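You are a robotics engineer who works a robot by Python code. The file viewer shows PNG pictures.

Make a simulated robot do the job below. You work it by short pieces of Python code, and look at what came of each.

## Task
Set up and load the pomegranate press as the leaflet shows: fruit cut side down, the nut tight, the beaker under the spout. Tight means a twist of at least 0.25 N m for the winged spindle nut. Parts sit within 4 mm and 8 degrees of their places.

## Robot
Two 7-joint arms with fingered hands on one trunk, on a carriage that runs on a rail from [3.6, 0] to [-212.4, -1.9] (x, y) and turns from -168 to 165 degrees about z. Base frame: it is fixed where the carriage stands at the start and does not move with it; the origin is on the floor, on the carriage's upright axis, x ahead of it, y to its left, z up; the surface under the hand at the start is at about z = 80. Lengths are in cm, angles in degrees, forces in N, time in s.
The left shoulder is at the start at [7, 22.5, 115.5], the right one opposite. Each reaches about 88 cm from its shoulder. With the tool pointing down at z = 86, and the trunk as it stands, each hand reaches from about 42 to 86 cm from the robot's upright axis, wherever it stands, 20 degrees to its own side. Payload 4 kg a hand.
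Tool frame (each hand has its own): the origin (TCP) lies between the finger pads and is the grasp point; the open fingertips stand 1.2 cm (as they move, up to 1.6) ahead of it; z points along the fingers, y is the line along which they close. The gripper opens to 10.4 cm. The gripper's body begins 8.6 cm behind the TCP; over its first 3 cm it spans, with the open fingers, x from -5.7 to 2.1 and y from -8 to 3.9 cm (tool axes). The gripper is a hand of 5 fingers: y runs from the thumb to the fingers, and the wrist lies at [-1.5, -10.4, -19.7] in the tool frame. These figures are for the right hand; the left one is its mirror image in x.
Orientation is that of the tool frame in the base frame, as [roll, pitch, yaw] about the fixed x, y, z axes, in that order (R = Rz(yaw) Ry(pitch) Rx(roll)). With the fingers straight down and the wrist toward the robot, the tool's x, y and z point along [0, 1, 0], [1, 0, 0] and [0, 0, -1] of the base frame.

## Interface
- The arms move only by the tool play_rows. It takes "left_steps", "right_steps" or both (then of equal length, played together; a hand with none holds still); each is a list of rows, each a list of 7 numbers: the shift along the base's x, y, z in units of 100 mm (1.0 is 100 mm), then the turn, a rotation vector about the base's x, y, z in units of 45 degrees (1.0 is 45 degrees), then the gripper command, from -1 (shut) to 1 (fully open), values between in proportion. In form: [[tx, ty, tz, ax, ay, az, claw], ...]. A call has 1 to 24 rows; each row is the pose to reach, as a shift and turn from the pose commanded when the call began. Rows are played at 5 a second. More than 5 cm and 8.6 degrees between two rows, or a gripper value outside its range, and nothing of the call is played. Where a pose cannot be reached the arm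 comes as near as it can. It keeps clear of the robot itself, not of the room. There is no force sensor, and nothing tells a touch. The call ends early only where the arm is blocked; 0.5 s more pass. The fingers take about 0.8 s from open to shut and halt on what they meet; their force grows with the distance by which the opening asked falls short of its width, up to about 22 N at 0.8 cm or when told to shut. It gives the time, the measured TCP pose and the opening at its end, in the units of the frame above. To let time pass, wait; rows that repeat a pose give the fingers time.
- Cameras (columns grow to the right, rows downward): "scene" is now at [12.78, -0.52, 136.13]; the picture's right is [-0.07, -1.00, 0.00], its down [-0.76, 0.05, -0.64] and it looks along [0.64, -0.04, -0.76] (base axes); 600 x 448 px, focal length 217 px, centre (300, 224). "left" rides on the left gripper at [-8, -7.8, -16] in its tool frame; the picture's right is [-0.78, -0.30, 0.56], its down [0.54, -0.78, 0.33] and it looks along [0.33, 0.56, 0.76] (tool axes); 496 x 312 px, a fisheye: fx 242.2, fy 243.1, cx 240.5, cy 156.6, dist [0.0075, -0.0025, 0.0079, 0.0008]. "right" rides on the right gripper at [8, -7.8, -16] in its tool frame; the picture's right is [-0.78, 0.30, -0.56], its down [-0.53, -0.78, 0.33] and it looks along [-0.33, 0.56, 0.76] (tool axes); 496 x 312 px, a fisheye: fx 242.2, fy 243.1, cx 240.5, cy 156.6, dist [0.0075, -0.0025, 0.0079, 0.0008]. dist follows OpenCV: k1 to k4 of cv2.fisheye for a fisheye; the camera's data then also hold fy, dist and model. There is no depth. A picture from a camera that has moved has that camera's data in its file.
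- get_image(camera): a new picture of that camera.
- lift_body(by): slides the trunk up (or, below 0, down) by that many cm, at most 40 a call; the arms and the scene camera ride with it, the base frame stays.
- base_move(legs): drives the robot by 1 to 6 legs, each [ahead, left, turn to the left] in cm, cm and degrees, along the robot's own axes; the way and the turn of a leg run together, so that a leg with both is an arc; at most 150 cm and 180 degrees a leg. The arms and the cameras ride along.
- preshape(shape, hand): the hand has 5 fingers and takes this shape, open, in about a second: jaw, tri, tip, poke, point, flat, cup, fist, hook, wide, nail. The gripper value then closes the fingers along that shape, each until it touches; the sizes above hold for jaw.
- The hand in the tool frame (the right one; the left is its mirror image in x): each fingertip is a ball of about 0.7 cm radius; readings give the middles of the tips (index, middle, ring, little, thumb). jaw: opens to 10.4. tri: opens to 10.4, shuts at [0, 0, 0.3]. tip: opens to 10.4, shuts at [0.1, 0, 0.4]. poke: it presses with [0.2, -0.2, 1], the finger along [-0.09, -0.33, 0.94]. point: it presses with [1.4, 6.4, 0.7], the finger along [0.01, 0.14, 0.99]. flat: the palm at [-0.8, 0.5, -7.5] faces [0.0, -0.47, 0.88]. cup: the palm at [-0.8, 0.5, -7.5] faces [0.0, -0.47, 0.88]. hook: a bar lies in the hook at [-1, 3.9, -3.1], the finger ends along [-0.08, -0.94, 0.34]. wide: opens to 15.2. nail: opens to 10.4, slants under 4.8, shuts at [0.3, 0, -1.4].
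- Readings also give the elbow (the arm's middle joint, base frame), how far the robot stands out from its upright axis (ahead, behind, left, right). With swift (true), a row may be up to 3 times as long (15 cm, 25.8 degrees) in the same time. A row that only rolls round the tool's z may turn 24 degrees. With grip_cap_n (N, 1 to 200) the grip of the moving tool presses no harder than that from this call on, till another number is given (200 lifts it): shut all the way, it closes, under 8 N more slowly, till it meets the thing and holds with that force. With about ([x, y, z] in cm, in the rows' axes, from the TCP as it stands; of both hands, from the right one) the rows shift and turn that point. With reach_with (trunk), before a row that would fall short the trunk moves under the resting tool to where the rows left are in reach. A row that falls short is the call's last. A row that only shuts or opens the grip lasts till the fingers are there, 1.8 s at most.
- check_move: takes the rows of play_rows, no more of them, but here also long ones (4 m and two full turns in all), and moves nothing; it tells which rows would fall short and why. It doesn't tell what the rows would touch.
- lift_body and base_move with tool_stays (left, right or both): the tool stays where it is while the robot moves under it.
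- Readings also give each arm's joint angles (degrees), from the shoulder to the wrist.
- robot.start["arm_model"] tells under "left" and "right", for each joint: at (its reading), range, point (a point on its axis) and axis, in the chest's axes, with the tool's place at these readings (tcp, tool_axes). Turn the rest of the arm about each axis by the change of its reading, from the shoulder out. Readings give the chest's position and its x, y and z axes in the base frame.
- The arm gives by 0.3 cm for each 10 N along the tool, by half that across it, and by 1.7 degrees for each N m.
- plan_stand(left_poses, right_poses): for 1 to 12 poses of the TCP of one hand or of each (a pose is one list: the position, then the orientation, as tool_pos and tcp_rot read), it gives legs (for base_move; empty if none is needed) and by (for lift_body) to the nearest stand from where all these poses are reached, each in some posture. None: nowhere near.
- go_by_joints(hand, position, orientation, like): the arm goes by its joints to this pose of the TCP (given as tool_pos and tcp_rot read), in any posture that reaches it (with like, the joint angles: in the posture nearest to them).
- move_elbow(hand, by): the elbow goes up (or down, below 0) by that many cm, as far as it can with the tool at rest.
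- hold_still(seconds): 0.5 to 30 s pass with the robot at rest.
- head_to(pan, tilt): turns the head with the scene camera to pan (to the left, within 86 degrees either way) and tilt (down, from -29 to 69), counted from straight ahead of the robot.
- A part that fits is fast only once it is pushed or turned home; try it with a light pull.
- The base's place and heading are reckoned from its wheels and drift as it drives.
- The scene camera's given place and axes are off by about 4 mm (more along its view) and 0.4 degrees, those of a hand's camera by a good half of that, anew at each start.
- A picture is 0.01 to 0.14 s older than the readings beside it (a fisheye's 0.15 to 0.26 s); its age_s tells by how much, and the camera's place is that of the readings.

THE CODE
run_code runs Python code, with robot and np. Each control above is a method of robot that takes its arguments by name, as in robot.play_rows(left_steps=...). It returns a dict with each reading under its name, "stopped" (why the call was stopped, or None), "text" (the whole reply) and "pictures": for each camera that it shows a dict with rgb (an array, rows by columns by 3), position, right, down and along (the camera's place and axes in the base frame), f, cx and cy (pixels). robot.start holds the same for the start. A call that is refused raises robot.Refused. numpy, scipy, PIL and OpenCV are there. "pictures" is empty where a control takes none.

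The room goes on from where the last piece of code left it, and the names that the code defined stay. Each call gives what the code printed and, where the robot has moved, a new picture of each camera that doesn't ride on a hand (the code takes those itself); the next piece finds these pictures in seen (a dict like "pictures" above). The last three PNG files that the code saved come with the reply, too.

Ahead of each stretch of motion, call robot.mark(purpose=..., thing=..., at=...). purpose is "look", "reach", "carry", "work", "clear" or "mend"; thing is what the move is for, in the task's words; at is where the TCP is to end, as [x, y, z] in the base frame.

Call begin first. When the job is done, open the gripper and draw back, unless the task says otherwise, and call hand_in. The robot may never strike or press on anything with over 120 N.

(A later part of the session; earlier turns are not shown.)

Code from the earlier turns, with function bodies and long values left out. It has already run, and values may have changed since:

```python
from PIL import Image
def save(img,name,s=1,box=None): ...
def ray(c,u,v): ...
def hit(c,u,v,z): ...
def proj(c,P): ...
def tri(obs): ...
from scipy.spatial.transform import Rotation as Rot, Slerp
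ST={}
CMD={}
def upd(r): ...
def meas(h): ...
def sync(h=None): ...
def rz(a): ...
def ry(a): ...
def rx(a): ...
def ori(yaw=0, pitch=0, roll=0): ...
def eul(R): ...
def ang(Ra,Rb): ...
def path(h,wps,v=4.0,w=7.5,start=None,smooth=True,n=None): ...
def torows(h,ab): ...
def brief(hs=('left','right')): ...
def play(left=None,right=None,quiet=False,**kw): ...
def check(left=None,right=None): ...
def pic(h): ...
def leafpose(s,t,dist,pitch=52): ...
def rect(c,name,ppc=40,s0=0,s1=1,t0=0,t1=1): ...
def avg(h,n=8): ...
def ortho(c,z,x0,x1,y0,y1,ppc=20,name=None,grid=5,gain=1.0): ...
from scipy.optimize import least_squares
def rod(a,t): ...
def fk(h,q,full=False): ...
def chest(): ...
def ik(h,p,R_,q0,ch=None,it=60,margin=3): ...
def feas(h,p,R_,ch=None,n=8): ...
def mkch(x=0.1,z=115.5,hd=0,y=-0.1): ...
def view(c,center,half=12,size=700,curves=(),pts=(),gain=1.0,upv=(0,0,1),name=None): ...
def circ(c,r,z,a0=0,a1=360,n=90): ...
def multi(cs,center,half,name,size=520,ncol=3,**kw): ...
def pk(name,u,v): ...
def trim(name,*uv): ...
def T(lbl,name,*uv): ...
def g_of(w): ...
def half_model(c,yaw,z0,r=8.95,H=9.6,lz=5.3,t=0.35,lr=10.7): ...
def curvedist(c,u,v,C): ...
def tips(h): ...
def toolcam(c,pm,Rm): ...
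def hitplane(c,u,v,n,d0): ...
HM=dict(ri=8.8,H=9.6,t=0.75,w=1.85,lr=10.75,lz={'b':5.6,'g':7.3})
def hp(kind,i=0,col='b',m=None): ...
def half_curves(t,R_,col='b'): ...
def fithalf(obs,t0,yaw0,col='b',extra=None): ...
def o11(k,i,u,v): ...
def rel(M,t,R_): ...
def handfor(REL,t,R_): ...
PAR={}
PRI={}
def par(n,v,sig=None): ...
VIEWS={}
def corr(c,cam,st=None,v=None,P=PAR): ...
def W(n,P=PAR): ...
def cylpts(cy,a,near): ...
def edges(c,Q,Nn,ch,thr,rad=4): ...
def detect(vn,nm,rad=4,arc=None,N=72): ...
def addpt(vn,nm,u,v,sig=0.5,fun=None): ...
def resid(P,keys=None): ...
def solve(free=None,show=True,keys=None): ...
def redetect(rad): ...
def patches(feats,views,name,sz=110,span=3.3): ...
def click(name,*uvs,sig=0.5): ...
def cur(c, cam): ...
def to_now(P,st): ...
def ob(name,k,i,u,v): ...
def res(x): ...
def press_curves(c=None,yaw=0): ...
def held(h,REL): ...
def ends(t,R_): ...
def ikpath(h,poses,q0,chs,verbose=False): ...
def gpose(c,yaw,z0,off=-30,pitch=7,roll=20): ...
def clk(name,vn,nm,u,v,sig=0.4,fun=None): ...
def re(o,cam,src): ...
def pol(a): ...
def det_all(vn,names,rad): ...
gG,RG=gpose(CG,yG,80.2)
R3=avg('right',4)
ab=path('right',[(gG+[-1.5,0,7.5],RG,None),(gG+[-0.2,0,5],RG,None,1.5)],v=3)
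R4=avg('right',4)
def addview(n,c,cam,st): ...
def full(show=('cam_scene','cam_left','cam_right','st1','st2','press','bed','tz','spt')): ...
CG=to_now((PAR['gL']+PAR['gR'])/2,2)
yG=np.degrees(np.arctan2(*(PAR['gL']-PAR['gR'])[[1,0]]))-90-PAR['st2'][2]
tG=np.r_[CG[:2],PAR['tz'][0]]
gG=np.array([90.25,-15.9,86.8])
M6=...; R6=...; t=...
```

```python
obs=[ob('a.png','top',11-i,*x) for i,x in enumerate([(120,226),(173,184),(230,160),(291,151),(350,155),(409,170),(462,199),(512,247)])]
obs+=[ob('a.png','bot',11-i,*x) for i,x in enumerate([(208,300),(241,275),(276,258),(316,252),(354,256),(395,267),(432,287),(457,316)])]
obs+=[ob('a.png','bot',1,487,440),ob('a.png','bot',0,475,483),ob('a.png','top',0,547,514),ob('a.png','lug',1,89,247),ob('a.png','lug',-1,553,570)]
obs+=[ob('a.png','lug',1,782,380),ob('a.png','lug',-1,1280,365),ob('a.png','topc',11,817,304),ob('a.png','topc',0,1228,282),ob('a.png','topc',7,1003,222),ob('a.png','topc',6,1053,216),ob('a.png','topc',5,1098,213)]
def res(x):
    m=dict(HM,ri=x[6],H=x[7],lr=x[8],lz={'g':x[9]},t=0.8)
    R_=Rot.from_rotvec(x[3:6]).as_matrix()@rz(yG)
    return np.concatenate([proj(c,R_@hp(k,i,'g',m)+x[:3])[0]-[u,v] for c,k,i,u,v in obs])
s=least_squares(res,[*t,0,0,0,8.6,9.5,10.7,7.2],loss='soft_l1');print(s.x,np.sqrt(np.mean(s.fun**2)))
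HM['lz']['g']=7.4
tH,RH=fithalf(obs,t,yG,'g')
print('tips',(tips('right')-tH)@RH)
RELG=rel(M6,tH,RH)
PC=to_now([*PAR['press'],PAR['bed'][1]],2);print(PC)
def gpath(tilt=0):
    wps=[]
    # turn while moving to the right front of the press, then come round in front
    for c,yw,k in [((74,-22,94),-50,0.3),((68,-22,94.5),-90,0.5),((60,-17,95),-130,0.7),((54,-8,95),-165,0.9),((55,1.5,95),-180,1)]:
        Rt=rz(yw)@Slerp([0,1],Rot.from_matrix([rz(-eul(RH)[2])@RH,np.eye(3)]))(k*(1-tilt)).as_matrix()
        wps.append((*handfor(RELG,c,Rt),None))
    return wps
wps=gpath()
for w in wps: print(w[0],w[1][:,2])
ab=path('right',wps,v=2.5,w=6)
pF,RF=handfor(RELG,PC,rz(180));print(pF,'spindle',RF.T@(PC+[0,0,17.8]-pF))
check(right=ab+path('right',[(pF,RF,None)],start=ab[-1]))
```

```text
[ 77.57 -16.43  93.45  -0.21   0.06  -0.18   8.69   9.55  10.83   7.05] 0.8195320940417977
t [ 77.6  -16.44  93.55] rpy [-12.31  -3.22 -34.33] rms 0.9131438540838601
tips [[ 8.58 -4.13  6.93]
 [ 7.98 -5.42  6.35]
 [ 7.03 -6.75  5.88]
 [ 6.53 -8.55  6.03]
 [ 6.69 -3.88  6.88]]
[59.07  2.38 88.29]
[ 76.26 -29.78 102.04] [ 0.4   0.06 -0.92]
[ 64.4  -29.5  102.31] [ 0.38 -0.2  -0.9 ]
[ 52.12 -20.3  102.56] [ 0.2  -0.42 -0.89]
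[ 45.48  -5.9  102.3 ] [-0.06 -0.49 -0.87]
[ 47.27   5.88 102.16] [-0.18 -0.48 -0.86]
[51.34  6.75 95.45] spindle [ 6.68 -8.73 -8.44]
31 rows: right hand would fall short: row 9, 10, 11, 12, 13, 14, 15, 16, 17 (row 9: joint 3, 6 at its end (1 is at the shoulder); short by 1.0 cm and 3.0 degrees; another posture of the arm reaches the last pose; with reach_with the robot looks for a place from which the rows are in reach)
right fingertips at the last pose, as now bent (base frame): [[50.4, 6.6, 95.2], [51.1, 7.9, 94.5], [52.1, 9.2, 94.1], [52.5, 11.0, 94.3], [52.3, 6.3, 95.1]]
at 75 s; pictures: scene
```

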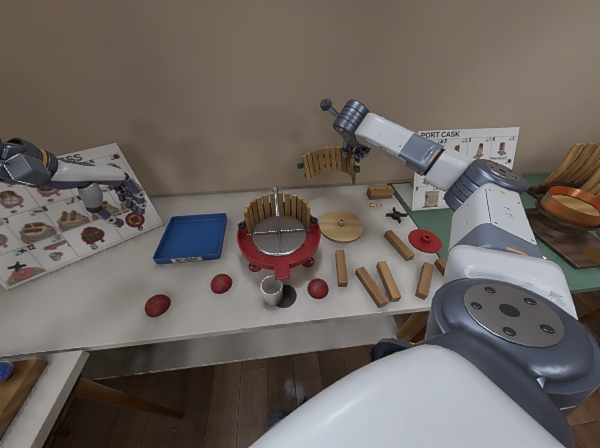

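```python
full_=ab+path('right',[(pF,RF,None)],start=ab[-1])
for z in(124,130,136):
    o=ikpath('right',[(a[0],a[1]) for a in full_],ST['right_joint angles'],[mkch(z=z,hd=29.5)]*len(full_));print(z,o[:,7].max().round(1),o[:,:7].min(0).round(),o[:,:7].max(0).round())
r=robot.lift_body(by=16,tool_stays='right');upd(r);print(r['stopped'],ST['chest position']);sync('left');brief()
ab=path('right',wps,v=2.5,w=6)
check(right=ab+path('right',[(pF,RF,None)],start=ab[-1]))
```

```text
124 0.0 [  61.   25. -143.   65. -145.   80.  -68.] [125.  82. -66. 110. -35. 112.  98.]
130 0.0 [  55.   24. -127.   59. -148.   75.  -62.] [103.  80. -69. 108. -44. 112.  99.]
136 0.0 [  50.   21. -109.   50. -151.   69.  -57.] [ 82.  76. -71. 103. -54. 112.  98.]
None [0.08, 0.08, 131.55]
left t 77.5 pos [ 50.23  33.1  122.86] err [0. 0. 0.] rot err 0.0 w 2.71 J [83.0, 26.7, -59.6, 85.2, 84.5, -79.5, -5.3] elb [15.02, 50.19, 128.97]
right t 77.5 pos [ 82.21 -22.88 101.66] err [-0.04  0.02 -0.14] rot err 0.2 w 0.07 J [58.9, 68.4, -70.5, 81.5, -148.7, 70.9, -64.9] elb [43.66, -36.87, 124.75]
31 rows: every row is in reach
right fingertips at the last pose, as now bent (base frame): [[50.4, 6.7, 95.3], [50.9, 7.8, 94.5], [51.8, 9.1, 94.0], [52.4, 11.0, 94.3], [52.2, 6.4, 95.2]]
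at 77 s; pictures: scene
```

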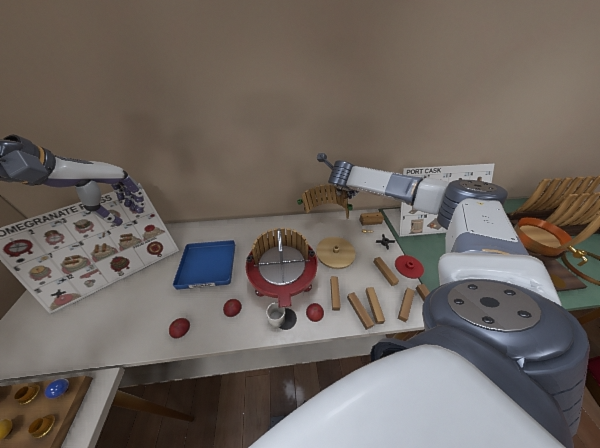

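```python
R7=avg('right',2)
def diffimg(a,b,box): return np.abs(a['rgb'].astype(float)-b['rgb'])[box[1]:box[3],box[0]:box[2]].mean()
print(diffimg(R7,R6,(60,160,230,260)))
S15=avg('scene',4);L23=avg('left',4)
ok=play(right=ab)
print(ST['right_fingertips'])
R8=avg('right',4);M8=meas('right');S16=avg('scene',4);L24=avg('left',4)
t,R_=held('right',RELG)
multi([cur(R8,'right'),cur(S16,'scene'),cur(L24,'left')],[55,2,97],15,'a.png',size=700,ncol=2,gain=1.3)
```

```text
9.60678431372549
TEXT: ["right joints allow a turn about the tool's z of: [160.0, -100.0]"]
TEXT: ["right joints allow a turn about the tool's z of: [70.0, -280.0]"]
right t 84.3 pos [ 47.25   5.93 102.08] err [-0.02  0.05 -0.08] rot err 0.2 w 0.0 J [85.4, 31.6, -107.3, 76.5, -49.6, 95.4, 99.7] elb [51.14, -15.35, 129.41]
[[0.77, 0.81, 0.5], [-1.12, 0.71, 0.42], [-2.85, 0.33, -0.01], [-4.3, 0.3, -1.22], [-0.17, -0.97, 0.3]]
at 84 s; pictures: scene, a.png
```

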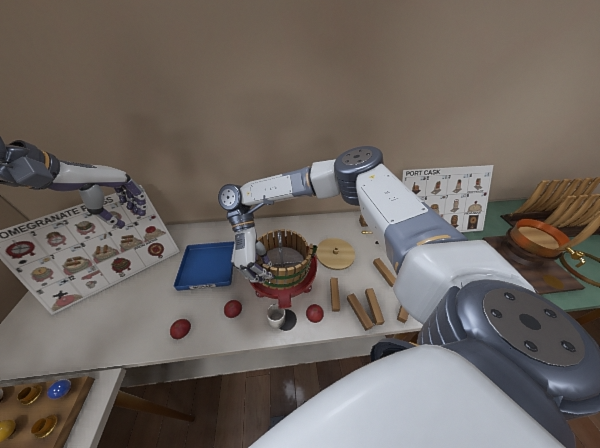

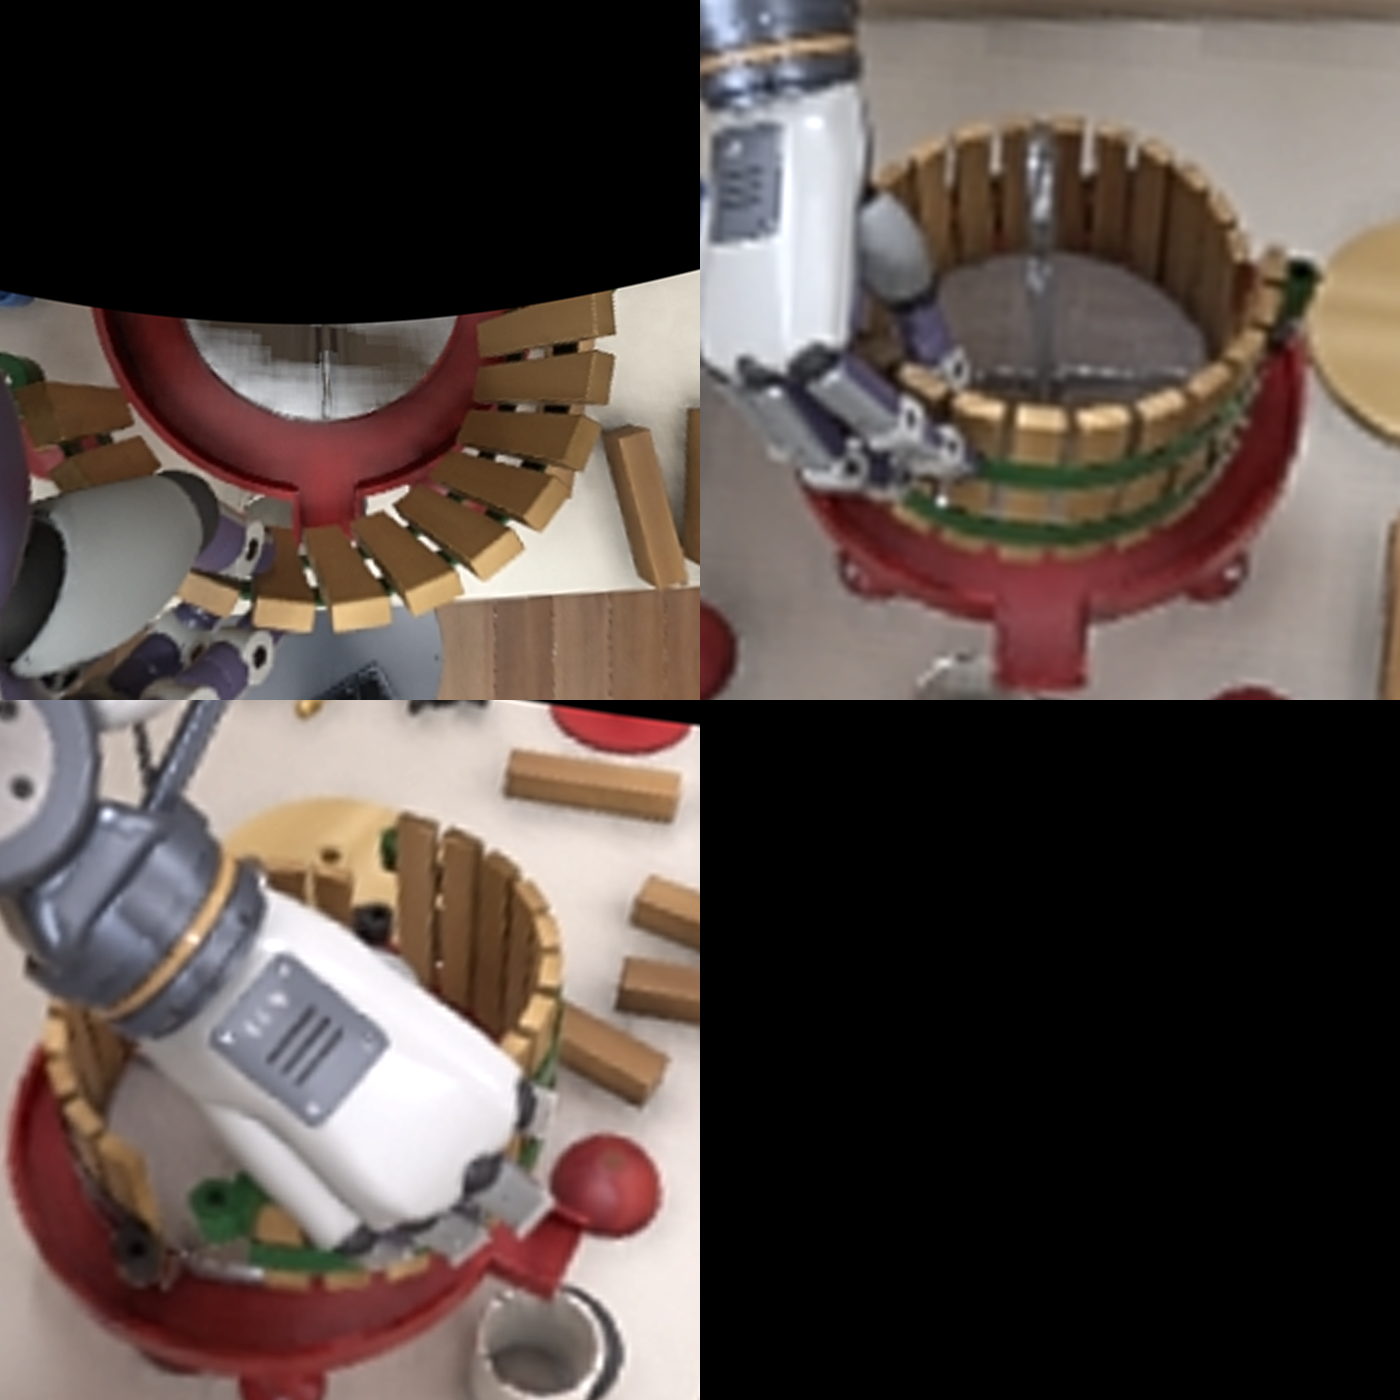

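```python
obs=[ob('a.png','top',10-i,*x) for i,x in enumerate([(590,376),(578,437),(540,494),(489,547),(427,586),(359,602),(286,600),(215,588)])]
obs+=[ob('a.png','bot',11-i,*x) for i,x in enumerate([(479,337),(476,385),(463,428),(440,468),(410,500),(372,519),(327,530),(283,530)])]
obs+=[ob('a.png','bot',1,151,455),ob('a.png','bot',0,128,407),ob('a.png','lug',-1,213,1199),ob('a.png','lug',1,1302,270)]
obs+=[ob('a.png','topc',11-i,*x) for i,x in enumerate([(418,822),(463,838),(500,862),(530,898),(548,955),(540,1010)])]
obs+=[ob('a.png','topc',3+i,*x) for i,x in enumerate([(924,381),(979,406),(1041,418),(1103,418),(1161,403),(1209,380)])]
HM['lz']['g']=7.2
tH,RH=fithalf(obs,t,180,'g');print(t,eul(R_))
print('tips',(tips('right')-tH)@RH)
RELG=rel(M8,tH,RH)
print('black lugs by left cam',hit(*pk('a.png',137,1250),93.95),hit(*pk('a.png',374,918),93.95))
print('rib',hit(*pk('a.png',325,410),89.4))
pF,RF=handfor(RELG,PC,rz(180));print(pF,'spindle',RF.T@(PC+[0,0,17.8]-pF))
```

```text
t [55.01  3.5  93.66] rpy [  -4.89   -4.87 -169.28] rms 1.6174779487687851
[54.99  1.6  94.91] [  -0.18    0.02 -179.84]
tips [[ 9.01 -4.09  7.32]
 [ 8.01 -5.41  6.4 ]
 [ 6.78 -6.65  5.89]
 [ 5.83 -8.27  6.15]
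 [ 7.   -3.96  7.19]]
black lugs by left cam [58.84 13.16 93.95] [59.05 -7.94 93.95]
rib [51.59  2.6  89.4 ]
[51.21  6.85 95.71] spindle [  4.86 -10.16  -7.92]
at 84 s; pictures: none, as the robot has not moved
```

```python
pa,Rh=handfor(RELG,PC+[-2.0,0,3.5],rz(180));pb,_=handfor(RELG,PC+[-1.3,0,1.6],rz(180))
ab=path('right',[(pa,Rh,None,1.2),(pb,Rh,None,0.8)],w=3)
check(right=ab)
play(right=ab)
print(ST['right_fingertips'])
R9=avg('right',4);M9=meas('right');S16=avg('scene',4);L24=avg('left',4)
t,R_=held('right',RELG)
multi([cur(R9,'right'),cur(S16,'scene'),cur(L24,'left')],[57,2.4,94],14,'a.png',size=600,ncol=3,gain=1.3,curves=half_curves(t,R_,'g'))
```

```text
7 rows: every row is in reach
right fingertips at the last pose, as now bent (base frame): [[48.6, 6.5, 97.3], [49.6, 7.9, 96.4], [50.9, 9.1, 95.8], [51.8, 10.7, 96.1], [50.6, 6.4, 97.2]]
TEXT: ["right joints allow a turn about the tool's z of: [60.0, -60.0]"]
right t 86.2 pos [49.91  6.91 97.35] err [0.   0.06 0.04] rot err 0.2 w 0.0 J [81.9, 28.7, -109.3, 67.4, -52.2, 90.0, 104.2] elb [50.9, -13.96, 127.5]
[[0.62, 0.69, 0.48], [-1.13, 0.54, 0.41], [-2.85, 0.19, 0.02], [-4.3, 0.3, -1.22], [-0.04, -1.09, 0.28]]
at 86 s; pictures: scene, a.png
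```

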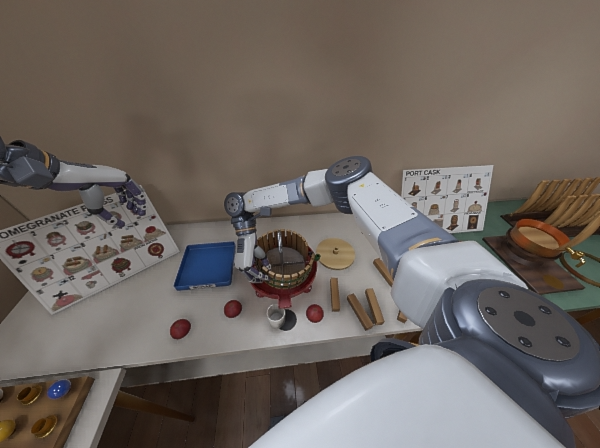

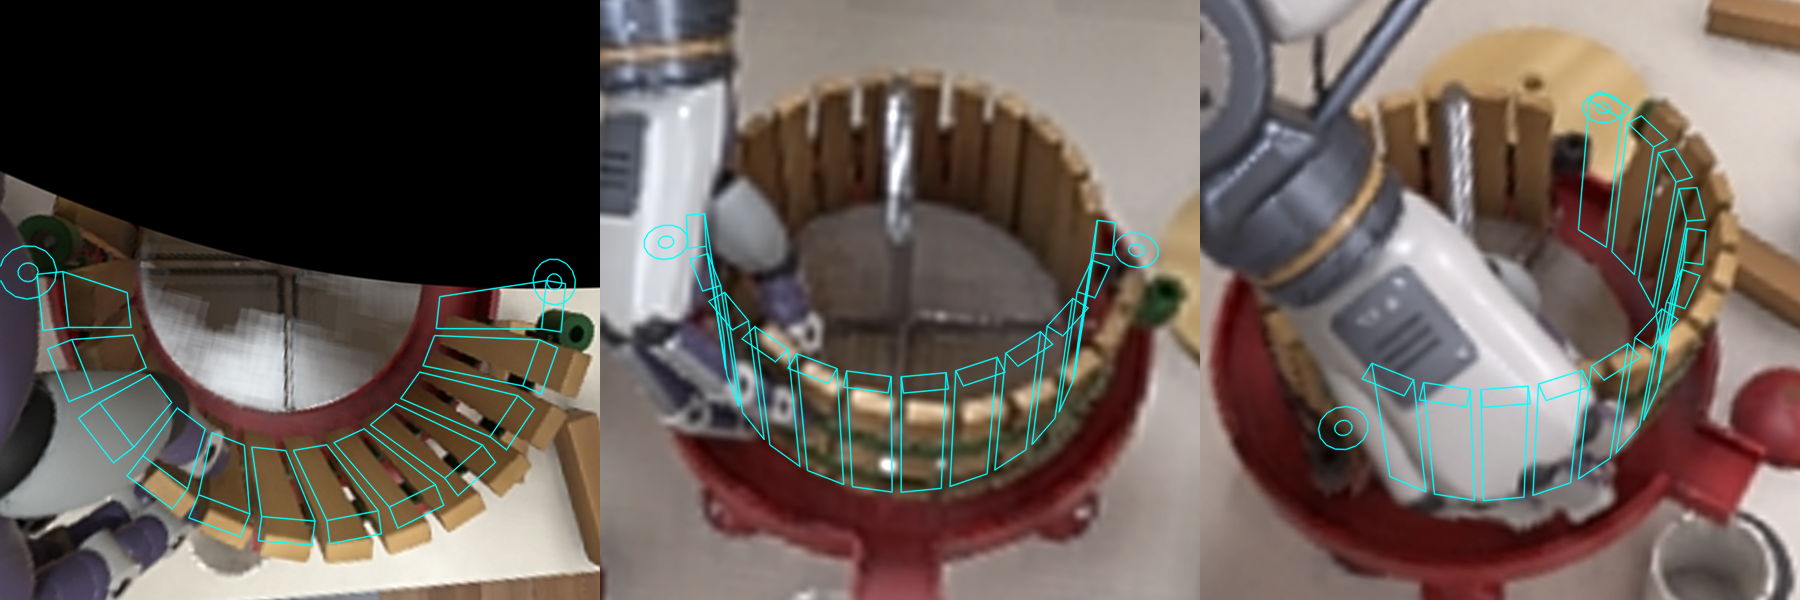

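```python
multi([cur(R9,'right'),cur(S16,'scene')],[56,2.4,94],14,'a.png',size=750,ncol=2,gain=1.5)
```

```text
at 86 s; pictures: a.png
```

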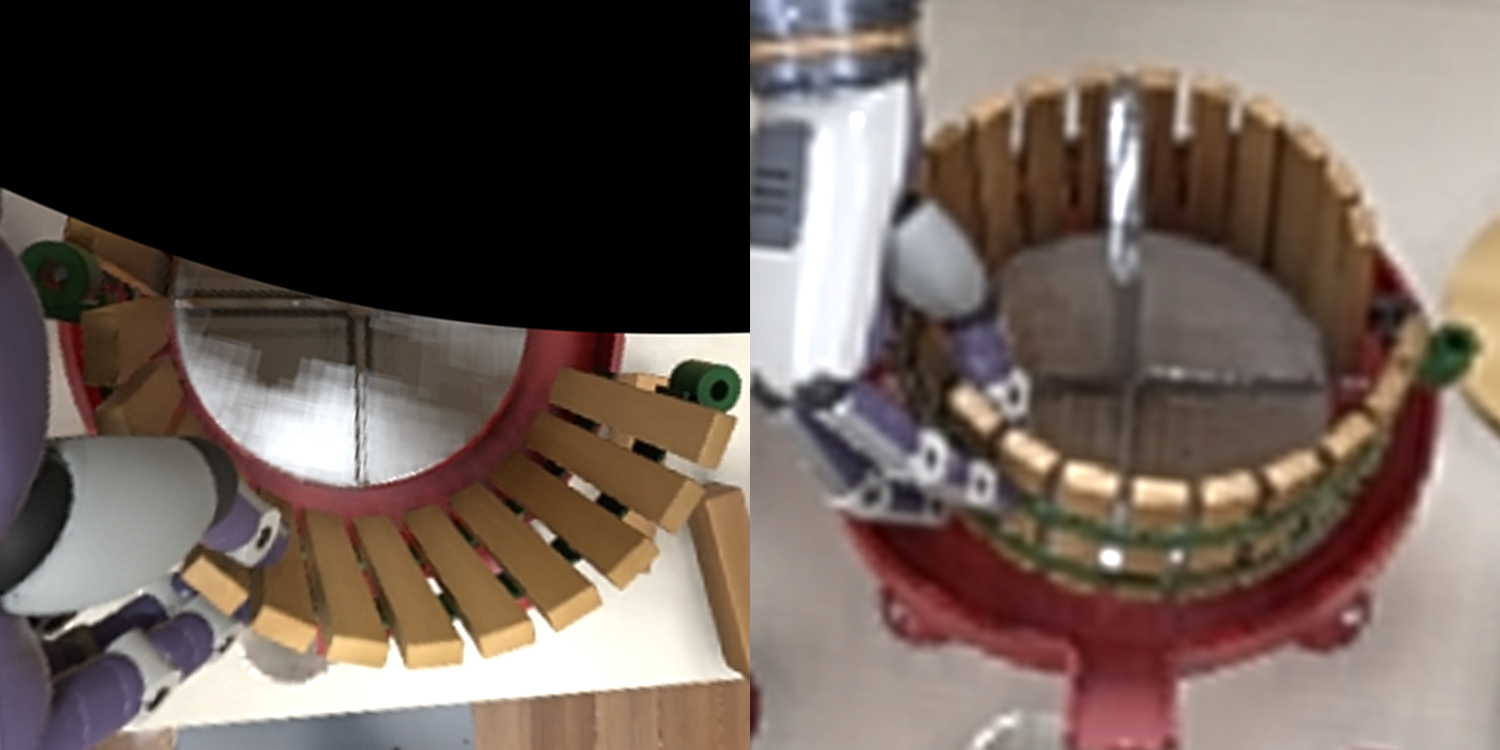

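```python
obs=[ob('a.png','top',11-i,*x) for i,x in enumerate([(709,438),(673,503),(627,561),(571,605),(505,632),(434,643),(359,638),(287,617),(222,578)])]
obs+=[ob('a.png','bot',11-i,*x) for i,x in enumerate([(555,387),(533,428),(508,466),(467,493),(423,511),(373,517),(322,514)])]
obs+=[ob('a.png','bot',0,170,322),ob('a.png','top',0,117,342),ob('a.png','lug',-1,52,274),ob('a.png','lug',1,719,388),ob('a.png','lug',1,1456,345)]
obs+=[ob('a.png','topc',3+i,*x) for i,x in enumerate([(976,413),(1030,454),(1093,482),(1161,495),(1230,490),(1296,470),(1350,436),(1390,390),(1414,340)])]
tH,RH=fithalf(obs,t,180,'g')
print('tips',(tips('right')-tH)@RH)
def ends(t,R_,col='b'):
    for s in(-1,1): print('end',R_@[0.22,s*9,0]+t-PC,'lug',R_@[0,s*HM['lr'],HM['lz'][col]]+t-PC)
    print('mid',R_@[8.6,0,0]+t-PC)
ends(tH,RH,'g');print(tH-PC)
print('rib',hit(*pk('a.png',362,482),89.4),hit(*pk('a.png',178,303),89.4))
```

```text
t [58.07  1.64 90.92] rpy [ -5.18   8.94 170.4 ] rms 0.9375224169328451
tips [[ 8.74 -4.03  7.39]
 [ 8.11 -5.28  6.32]
 [ 7.23 -6.62  5.51]
 [ 6.66 -8.44  5.53]
 [ 6.86 -4.    7.12]]
end [0.16 8.15 3.4 ] lug [-0.57  9.31 10.67]
end [-2.58 -9.56  1.8 ] lug [ -3.83 -11.7    8.77]
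mid [-9.37  0.68  1.3 ]
[-0.99 -0.74  2.63]
rib [51.25  2.36 89.4 ] [59.15 10.36 89.4 ]
at 86 s; pictures: none, as the robot has not moved
```

```python
RELG=rel(M9,tH,RH)
pa,Rh=handfor(RELG,PC+[-1.6,-0.4,1.4],rz(175));pb,_=handfor(RELG,PC+[-1.5,-0.4,0.0],rz(175))
print(pa-M9[0],ang(Rh,M9[1]))
ab=path('right',[(pa,Rh,None,1.0),(pb,Rh,None,0.5)],w=3)
play(right=ab)
print(ST['right_fingertips'])
R10=avg('right',4);M10=meas('right');S16=avg('scene',4);L24=avg('left',4)
t,R_=held('right',RELG)
multi([cur(R10,'right'),cur(S16,'scene')],[56,2.4,94],14,'a.png',size=750,ncol=2,gain=1.5)
```

```text
[ 0.16  0.25 -0.3 ] 11.140649281803695
TEXT: ["right joints allow a turn about the tool's z of: [70.0, -20.0]"]
right t 88.0 pos [50.03  7.39 95.69] err [-0.14  0.23  0.04] rot err 0.4 w 0.0 J [76.2, 19.0, -109.6, 48.6, -48.8, 103.2, 95.1] elb [49.42, -8.28, 123.89]
[[0.62, 0.69, 0.48], [-1.19, 0.74, 0.4], [-2.88, 0.25, 0.05], [-4.3, 0.3, -1.22], [0.04, -0.96, 0.31]]
at 88 s; pictures: scene, a.png
```

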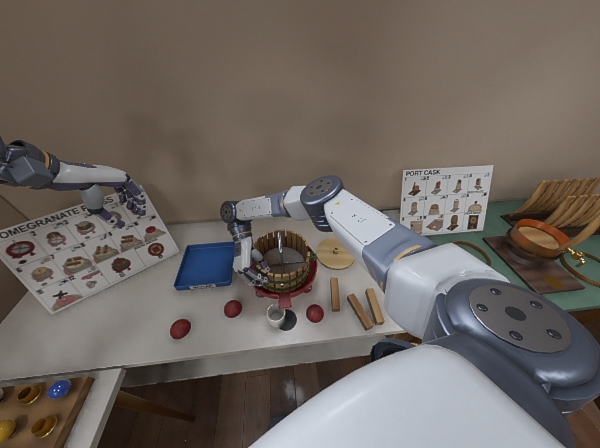

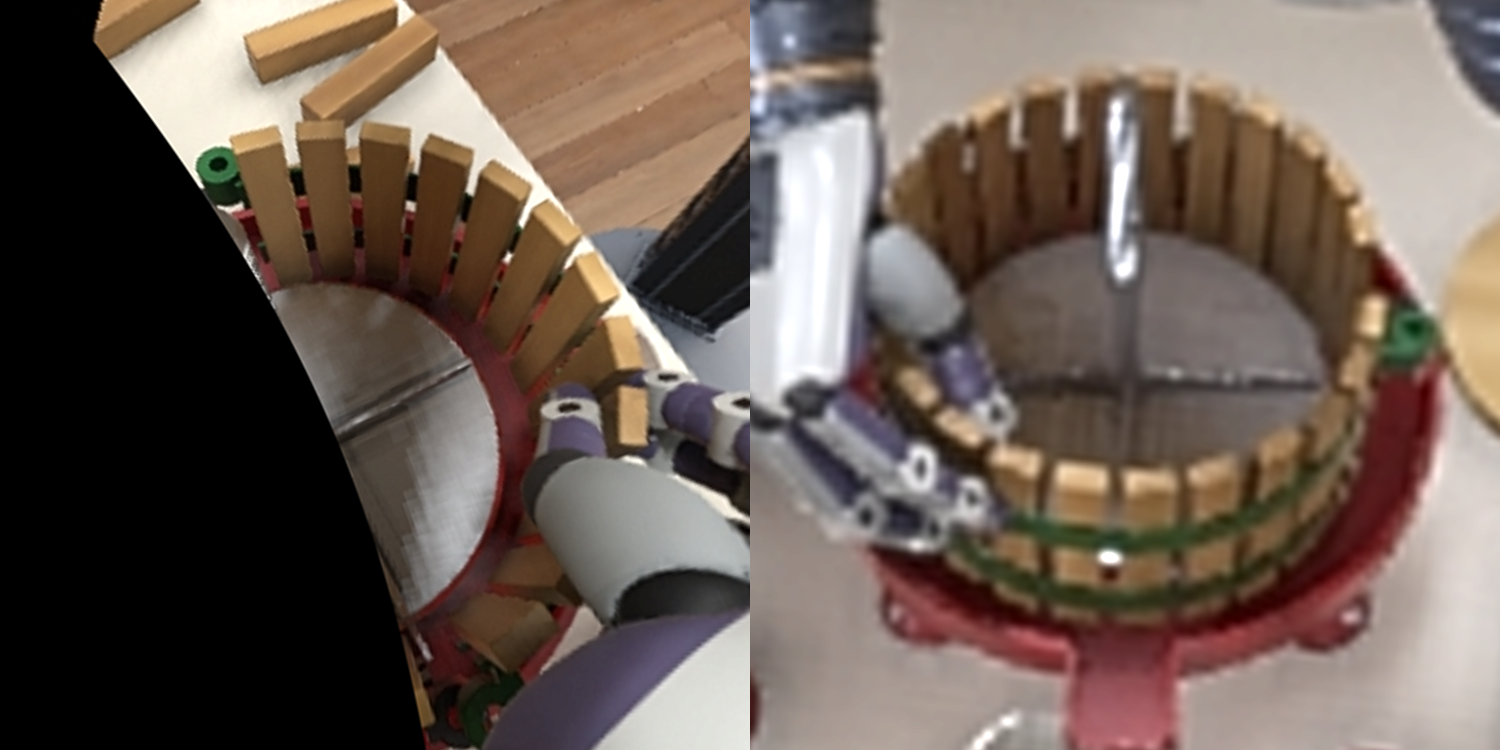

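```python
obs=[ob('a.png','top',11-i,*x) for i,x in enumerate([(258,149),(321,139),(385,141),(446,157),(502,185),(552,228),(590,282),(614,346),(620,420)])]
obs+=[ob('a.png','bot',11-i,*x) for i,x in enumerate([(292,285),(338,279),(384,283),(426,299),(463,318),(498,346),(522,379)])]
obs+=[ob('a.png','bot',0,465,620),ob('a.png','bot',1,500,575),ob('a.png','lug',1,218,165),ob('a.png','lug',1,1412,326)]
obs+=[ob('a.png','topc',2+i,*x) for i,x in enumerate([(915,388),(960,432),(1018,461),(1082,478),(1150,482),(1216,470),(1279,446),(1326,410),(1358,366),(1372,316)])]
tH,RH=fithalf(obs,t,180,'g')
print('tips',(tips('right')-tH)@RH)
ends(tH,RH,'g');print(tH-PC)
print('rib',hit(*pk('a.png',470,366),89.4))
```

```text
t [57.83  3.12 88.57] rpy [ -3.15   0.83 177.96] rms 1.0211955379988613
tips [[ 8.79 -3.94  7.07]
 [ 8.28 -5.21  5.88]
 [ 7.24 -6.36  4.98]
 [ 6.53 -8.12  4.92]
 [ 7.06 -3.78  6.81]]
end [-1.14  9.73  0.78] lug [-0.98 11.    8.06]
end [-1.76 -8.23 -0.21] lug [ -1.72 -10.29   6.89]
mid [-9.83  1.05  0.16]
[-1.23  0.74  0.28]
rib [51.19  2.8  89.4 ]
at 88 s; pictures: none, as the robot has not moved
```

```python
RELG=rel(M10,tH,RH)
dE=CMD['right'][0]-M10[0]
pa,Rh=handfor(RELG,PC+[-1.0,0.2,-0.1],rz(180));pb,_=handfor(RELG,PC+[-0.2,0.2,-0.1],rz(180))
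print(pa-M10[0],ang(Rh,M10[1]))
ab=path('right',[(pa,Rh,None,0.4),(pb,Rh,None,0.3)],w=1.5)
play(right=ab)
print(ST['right_fingertips'])
R11=avg('right',4);M11=meas('right');S16=avg('scene',4);L24=avg('left',4)
t,R_=held('right',RELG)
multi([cur(R11,'right'),cur(S16,'scene'),cur(L24,'left')],[57,2.4,94],14,'a.png',size=640,ncol=3,gain=1.5,upv=(1,0,0.5))
```

```text
[ 0.19 -0.43 -0.5 ] 3.8318997190204094
TEXT: ["right joints allow a turn about the tool's z of: [70.0, -10.0]"]
right t 89.5 pos [50.9   7.12 95.39] err [-0.12  0.16  0.2 ] rot err 0.2 w 0.0 J [74.8, 14.7, -110.9, 40.4, -49.9, 108.3, 92.0] elb [48.46, -6.27, 122.9]
[[0.68, 0.75, 0.54], [-1.12, 0.69, 0.36], [-2.88, 0.25, 0.05], [-4.3, 0.3, -1.22], [0.04, -0.96, 0.31]]
at 90 s; pictures: scene, a.png
```

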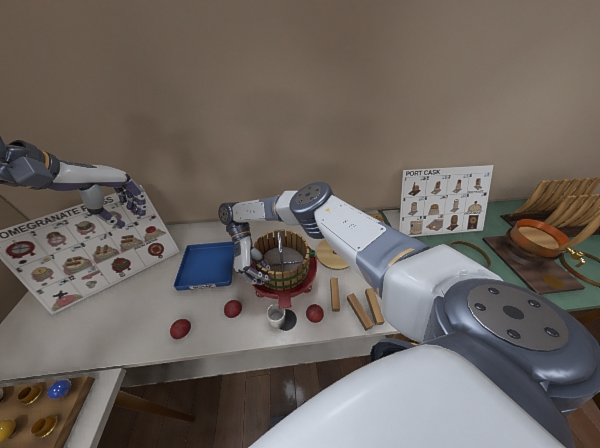

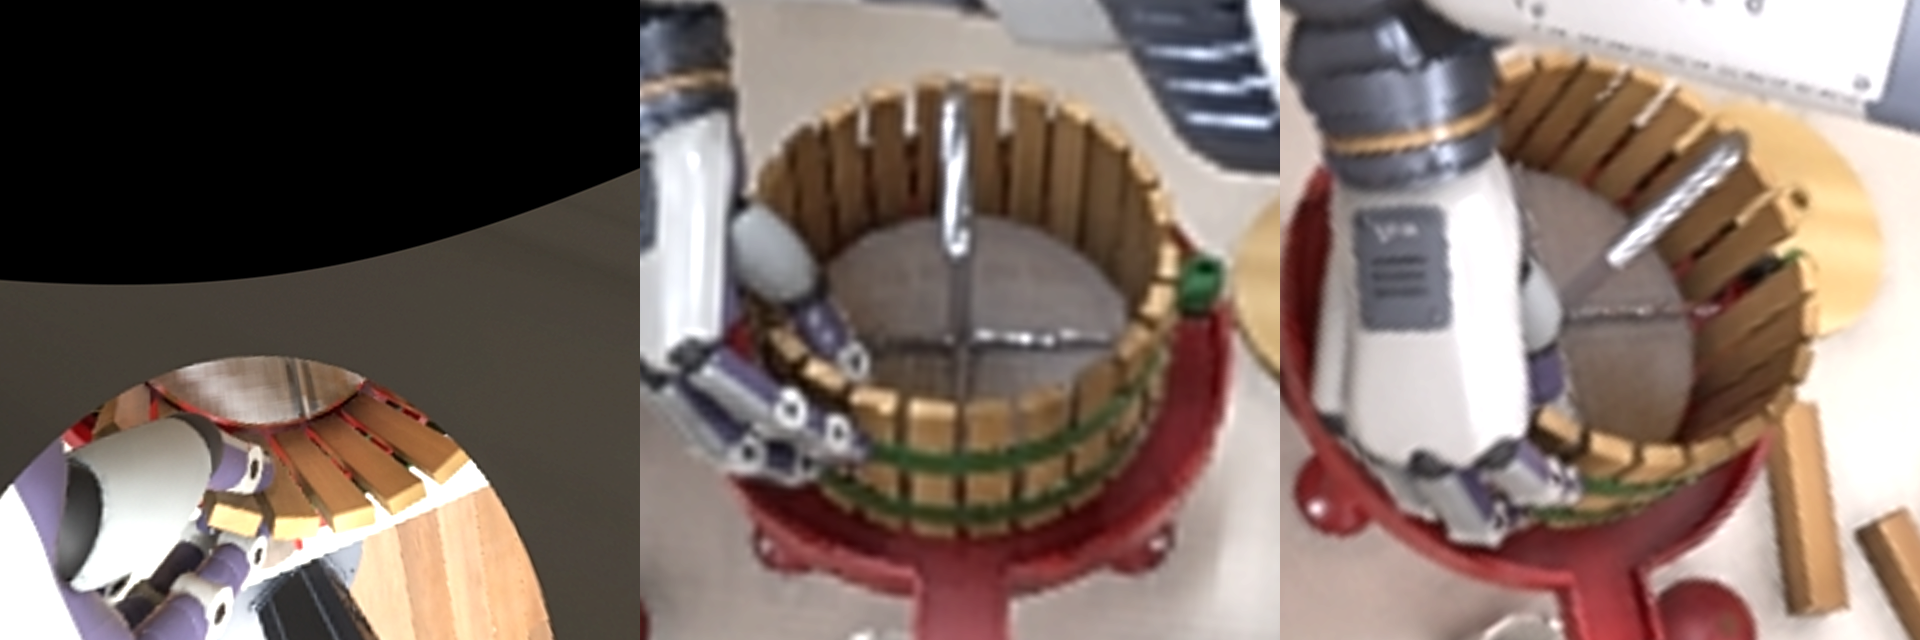

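```python
obs=[ob('a.png','topc',2+i,*x) for i,x in enumerate([(788,349),(824,378),(873,401),(932,409),(990,408),(1043,396),(1093,372),(1132,338),(1160,297),(1167,257)])]
obs+=[ob('a.png','lug',1,1205,272)]
obs+=[ob('a.png','topc',4+i,*x) for i,x in enumerate([(1558,425),(1607,449),(1660,456),(1711,448),(1762,427),(1793,383),(1806,328),(1805,272)])]
obs+=[ob('a.png','top',3+i,*x) for i,x in enumerate([(237,508),(297,517),(353,512),(403,493),(442,462)])]+[ob('a.png','bot',4+i,*x) for i,x in enumerate([(257,428),(288,430),(320,422),(346,407),(372,392)])]
tH,RH=fithalf(obs,t,180,'g')
print('tips',(tips('right')-tH)@RH)
ends(tH,RH,'g');print(tH-PC)
print('rib',hit(*pk('a.png',312,416),89.4))
multi([cur(S16,'scene'),cur(L24,'left')],[57,2.4,94],14,'a.png',size=700,ncol=3,gain=1.5,curves=half_curves(tH,RH,'g')+half_curves(PC,rz(0),'b'))
```

```text
t [58.58  2.41 87.88] rpy [  0.08  -0.12 179.05] rms 2.7990068216193507
tips [[ 8.8  -4.06  7.56]
 [ 8.19 -5.35  6.46]
 [ 7.2  -6.56  5.48]
 [ 6.52 -8.34  5.43]
 [ 6.98 -3.98  7.31]]
end [-0.56  9.04 -0.42] lug [-0.29 10.71  6.78]
end [-0.85 -8.96 -0.39] lug [ -0.65 -10.62   6.81]
mid [-9.08  0.18 -0.39]
[-0.49  0.04 -0.4 ]
rib [51.1   2.26 89.4 ]
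at 90 s; pictures: a.png
```

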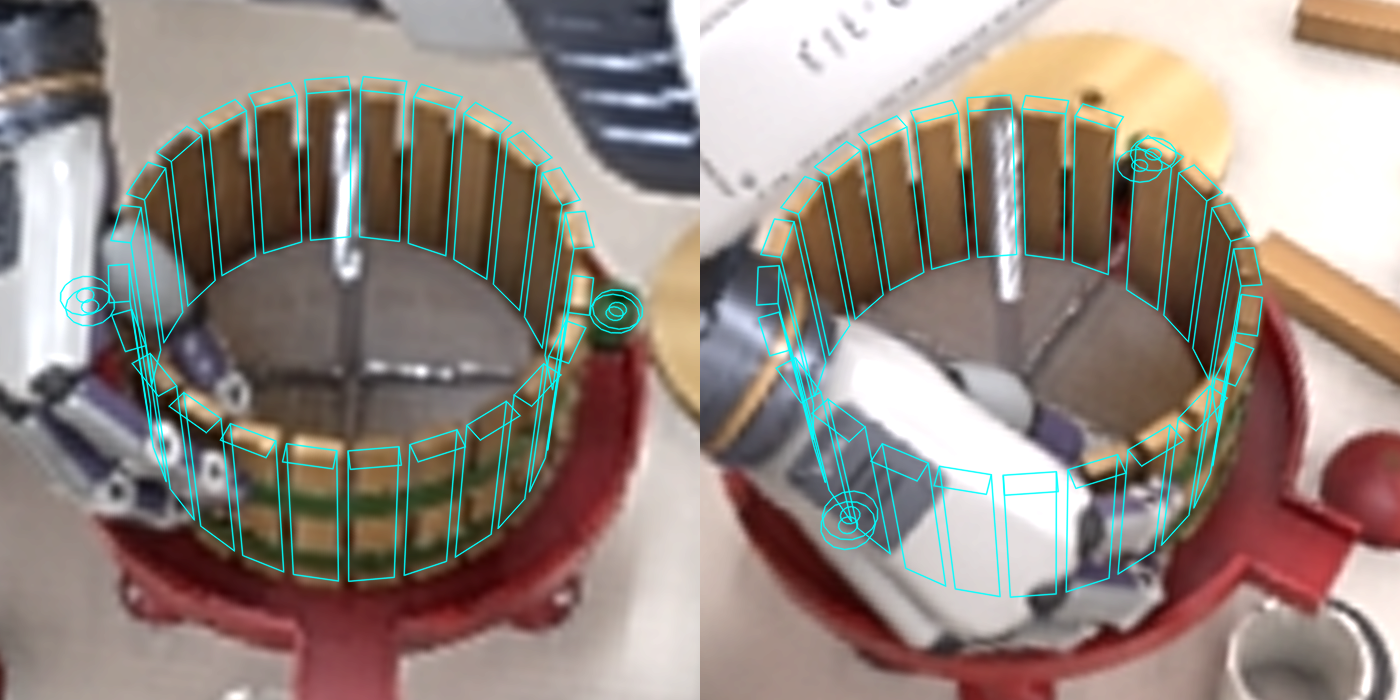

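```python
p0,R0h=CMD['right']
Rh=rz(0.8)@R0h;p1=p0+[0.45,-0.05,0.0]
play(right=path('right',[(p1,Rh,None,0.23)]))
print(ST['right_fingertips'])
S17=avg('scene',3)
robot.mark(purpose='clear',thing='basket half with green lugs',at=[50,4,104])
play(right=[(p1,Rh,-1)]*3,grip_cap_n=2,quiet=True)
print(ST['right_fingertips'])
play(right=[(p1,Rh,g_of(w)) for w in(0.6,0.9,1.4,2.0,2.8)])
print(ST['right_fingertips'])
S18=avg('scene',4);L25=avg('left',4)
multi([cur(S17,'scene'),cur(S18,'scene'),cur(L25,'left')],[57,2.4,94],14,'a.png',size=600,ncol=3,gain=1.4)
```

```text
TEXT: ["right joints allow a turn about the tool's z of: [70.0, -10.0]"]
right t 90.4 pos [51.15  7.11 95.27] err [-0.32  0.2   0.08] rot err 0.4 w 0.0 J [74.7, 13.7, -111.1, 38.3, -50.2, 109.3, 90.8] elb [48.46, -5.6, 122.74]
[[1.22, 0.68, 0.52], [-1.12, 0.69, 0.36], [-2.84, 0.3, 0.0], [-4.3, 0.3, -1.22], [0.02, -1.13, 0.37]]
TEXT: ["right joints allow a turn about the tool's z of: [70.0, -10.0]"]
[[0.74, 0.82, 0.47], [-1.16, 0.77, 0.39], [-2.71, 0.42, -0.01], [-4.3, 0.3, -1.22], [0.06, -1.13, 0.35]]
TEXT: ["right joints allow a turn about the tool's z of: [70.0, -10.0]"]
right t 98.6 pos [51.22  7.02 95.33] err [-0.25  0.11  0.14] rot err 0.1 w 2.35 J [74.7, 13.5, -111.2, 37.9, -50.5, 109.5, 90.3] elb [48.02, -5.54, 122.91]
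[[0.68, 2.13, 0.37], [-1.21, 1.98, 0.4], [-2.74, 2.08, -0.06], [-4.25, 2.26, -1.23], [-0.04, -2.1, 0.32]]
at 99 s; pictures: scene, a.png
```

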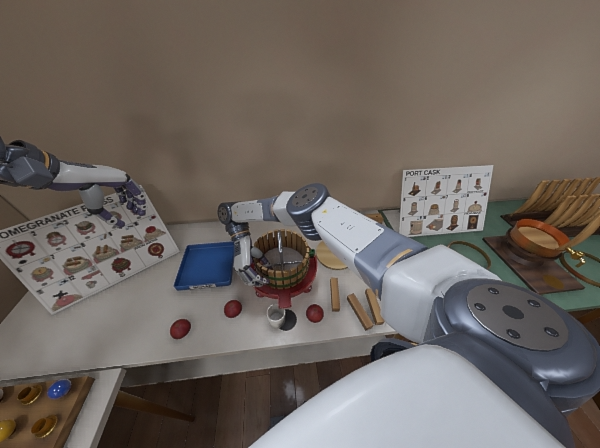

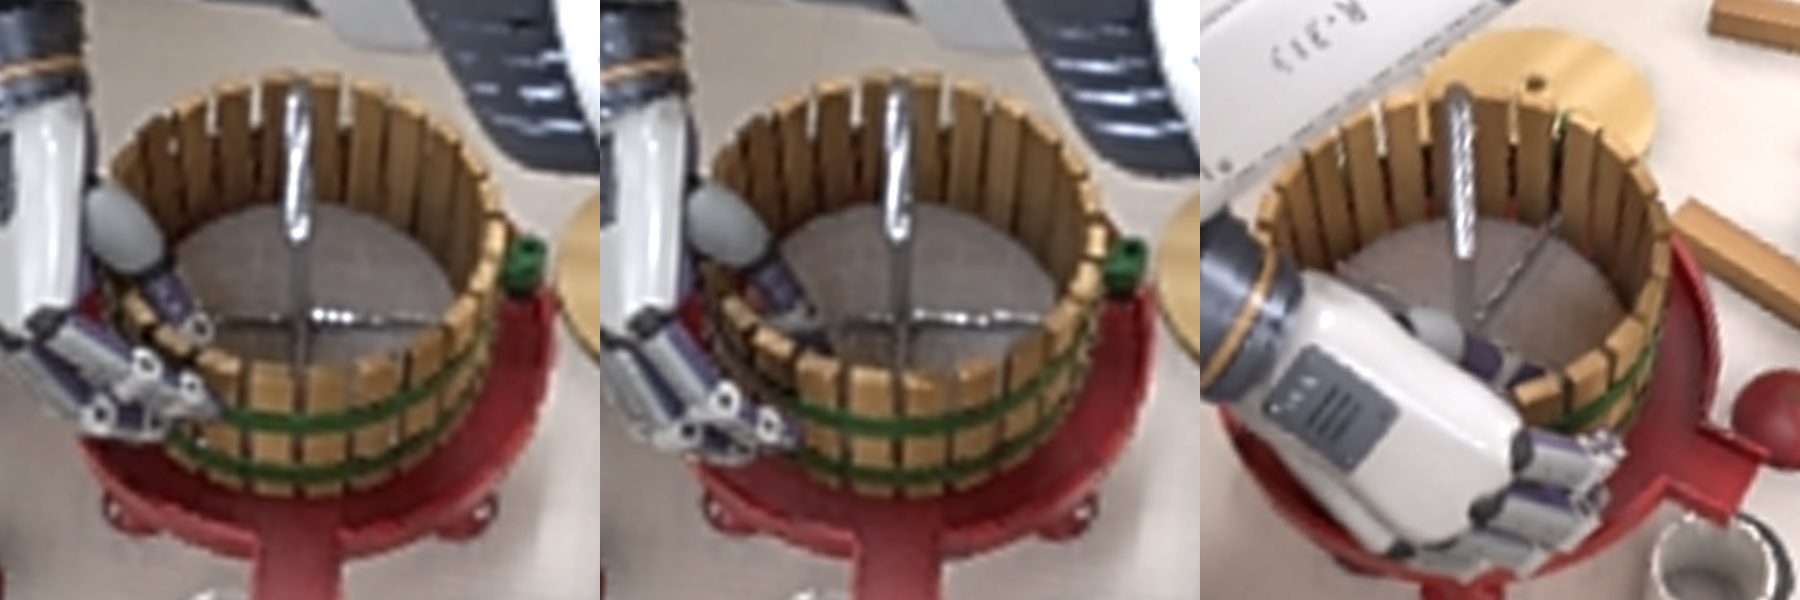

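```python
p0,R0h=CMD['right']
wps=[(p0+[-0.1,0,3],R0h,None,1.5),(p0+[-1,0,7],R0h,None,2.5),(np.array([47,0,109.]),ori(-175,0,15),None),(np.array([52,-9,112.]),ori(-100,0,5),None),(np.array([64,-6,112.]),ori(0,0,0),None)]
ab=path('right',wps,v=4,w=8)
check(right=ab)
```

```text
31 rows: right hand would fall short: row 23, 24 (row 23: joint 3, 6 at its end (1 is at the shoulder); short by 1.4 cm and 230.0 degrees; another posture of the arm reaches the last pose; with reach_with the robot looks for a place from which the rows are in reach)
right fingertips at the last pose, as now bent (base frame): [[66.0, -5.3, 111.6], [66.0, -7.1, 111.6], [66.0, -8.6, 112.0], [66.2, -10.2, 113.2], [61.7, -6.0, 111.7]]
at 99 s; pictures: scene
```

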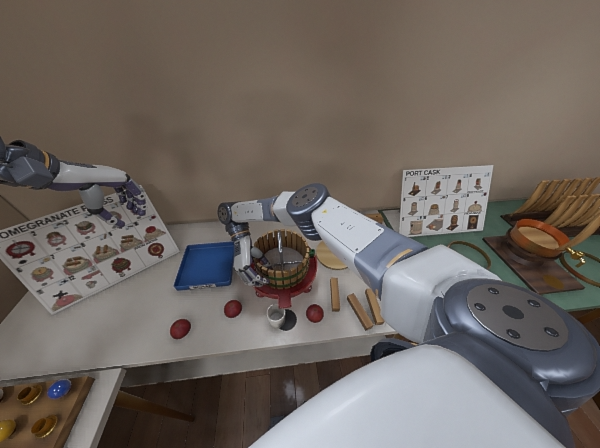

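```python
def torows(h,ab):
    p0,R0_=CMD[h];rows=[];prev=np.zeros(3)
    for p,R_,g in ab:
        rv=Rot.from_matrix(R_@R0_.T).as_rotvec();n=np.linalg.norm(rv)
        if n>1e-6:
            alt=rv*(n-2*np.pi)/n
            if np.linalg.norm(alt-prev)<np.linalg.norm(rv-prev): rv=alt
        prev=rv
        rows.append([*((p-p0)/10),*(np.degrees(rv)/45),float(np.clip(g,-1,1))])
    return [[float(x) for x in r] for r in rows]
r=check(right=ab)
if 'every row is in reach' in r['text']:
    play(right=ab,grip_cap_n=200)
    R12=avg('right',4);S19=avg('scene',4);L26=avg('left',4)
    ims=[]
    for y in(13,-8.3):
        ims.append(np.hstack([view(c,[59,y,95.3],3.5,400,gain=1.5,upv=(1,0,0.3))[0] for c in(cur(R12,'right'),cur(S19,'scene'),cur(L26,'left'))]))
    Image.fromarray(np.vstack(ims)).save('a.png');save(R12,'b.png',2)
```

```text
31 rows: every row is in reach
right fingertips at the last pose, as now bent (base frame): [[66.0, -5.3, 111.6], [66.0, -7.1, 111.6], [66.0, -8.6, 112.0], [66.2, -10.2, 113.2], [61.7, -6.0, 111.7]]
TEXT: ["right joints allow a turn about the tool's z of: [160.0, -100.0]"]
TEXT: ["right joints allow a turn about the tool's z of: [290.0, -50.0]"]
right t 105.8 pos [ 63.97  -5.9  112.06] err [-0.03  0.1   0.06] rot err 0.3 w 2.36 J [118.6, 69.8, -124.3, 118.5, -122.8, 72.3, -95.6] elb [43.24, -37.62, 137.91]
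at 106 s; pictures: scene, a.png, b.png
```

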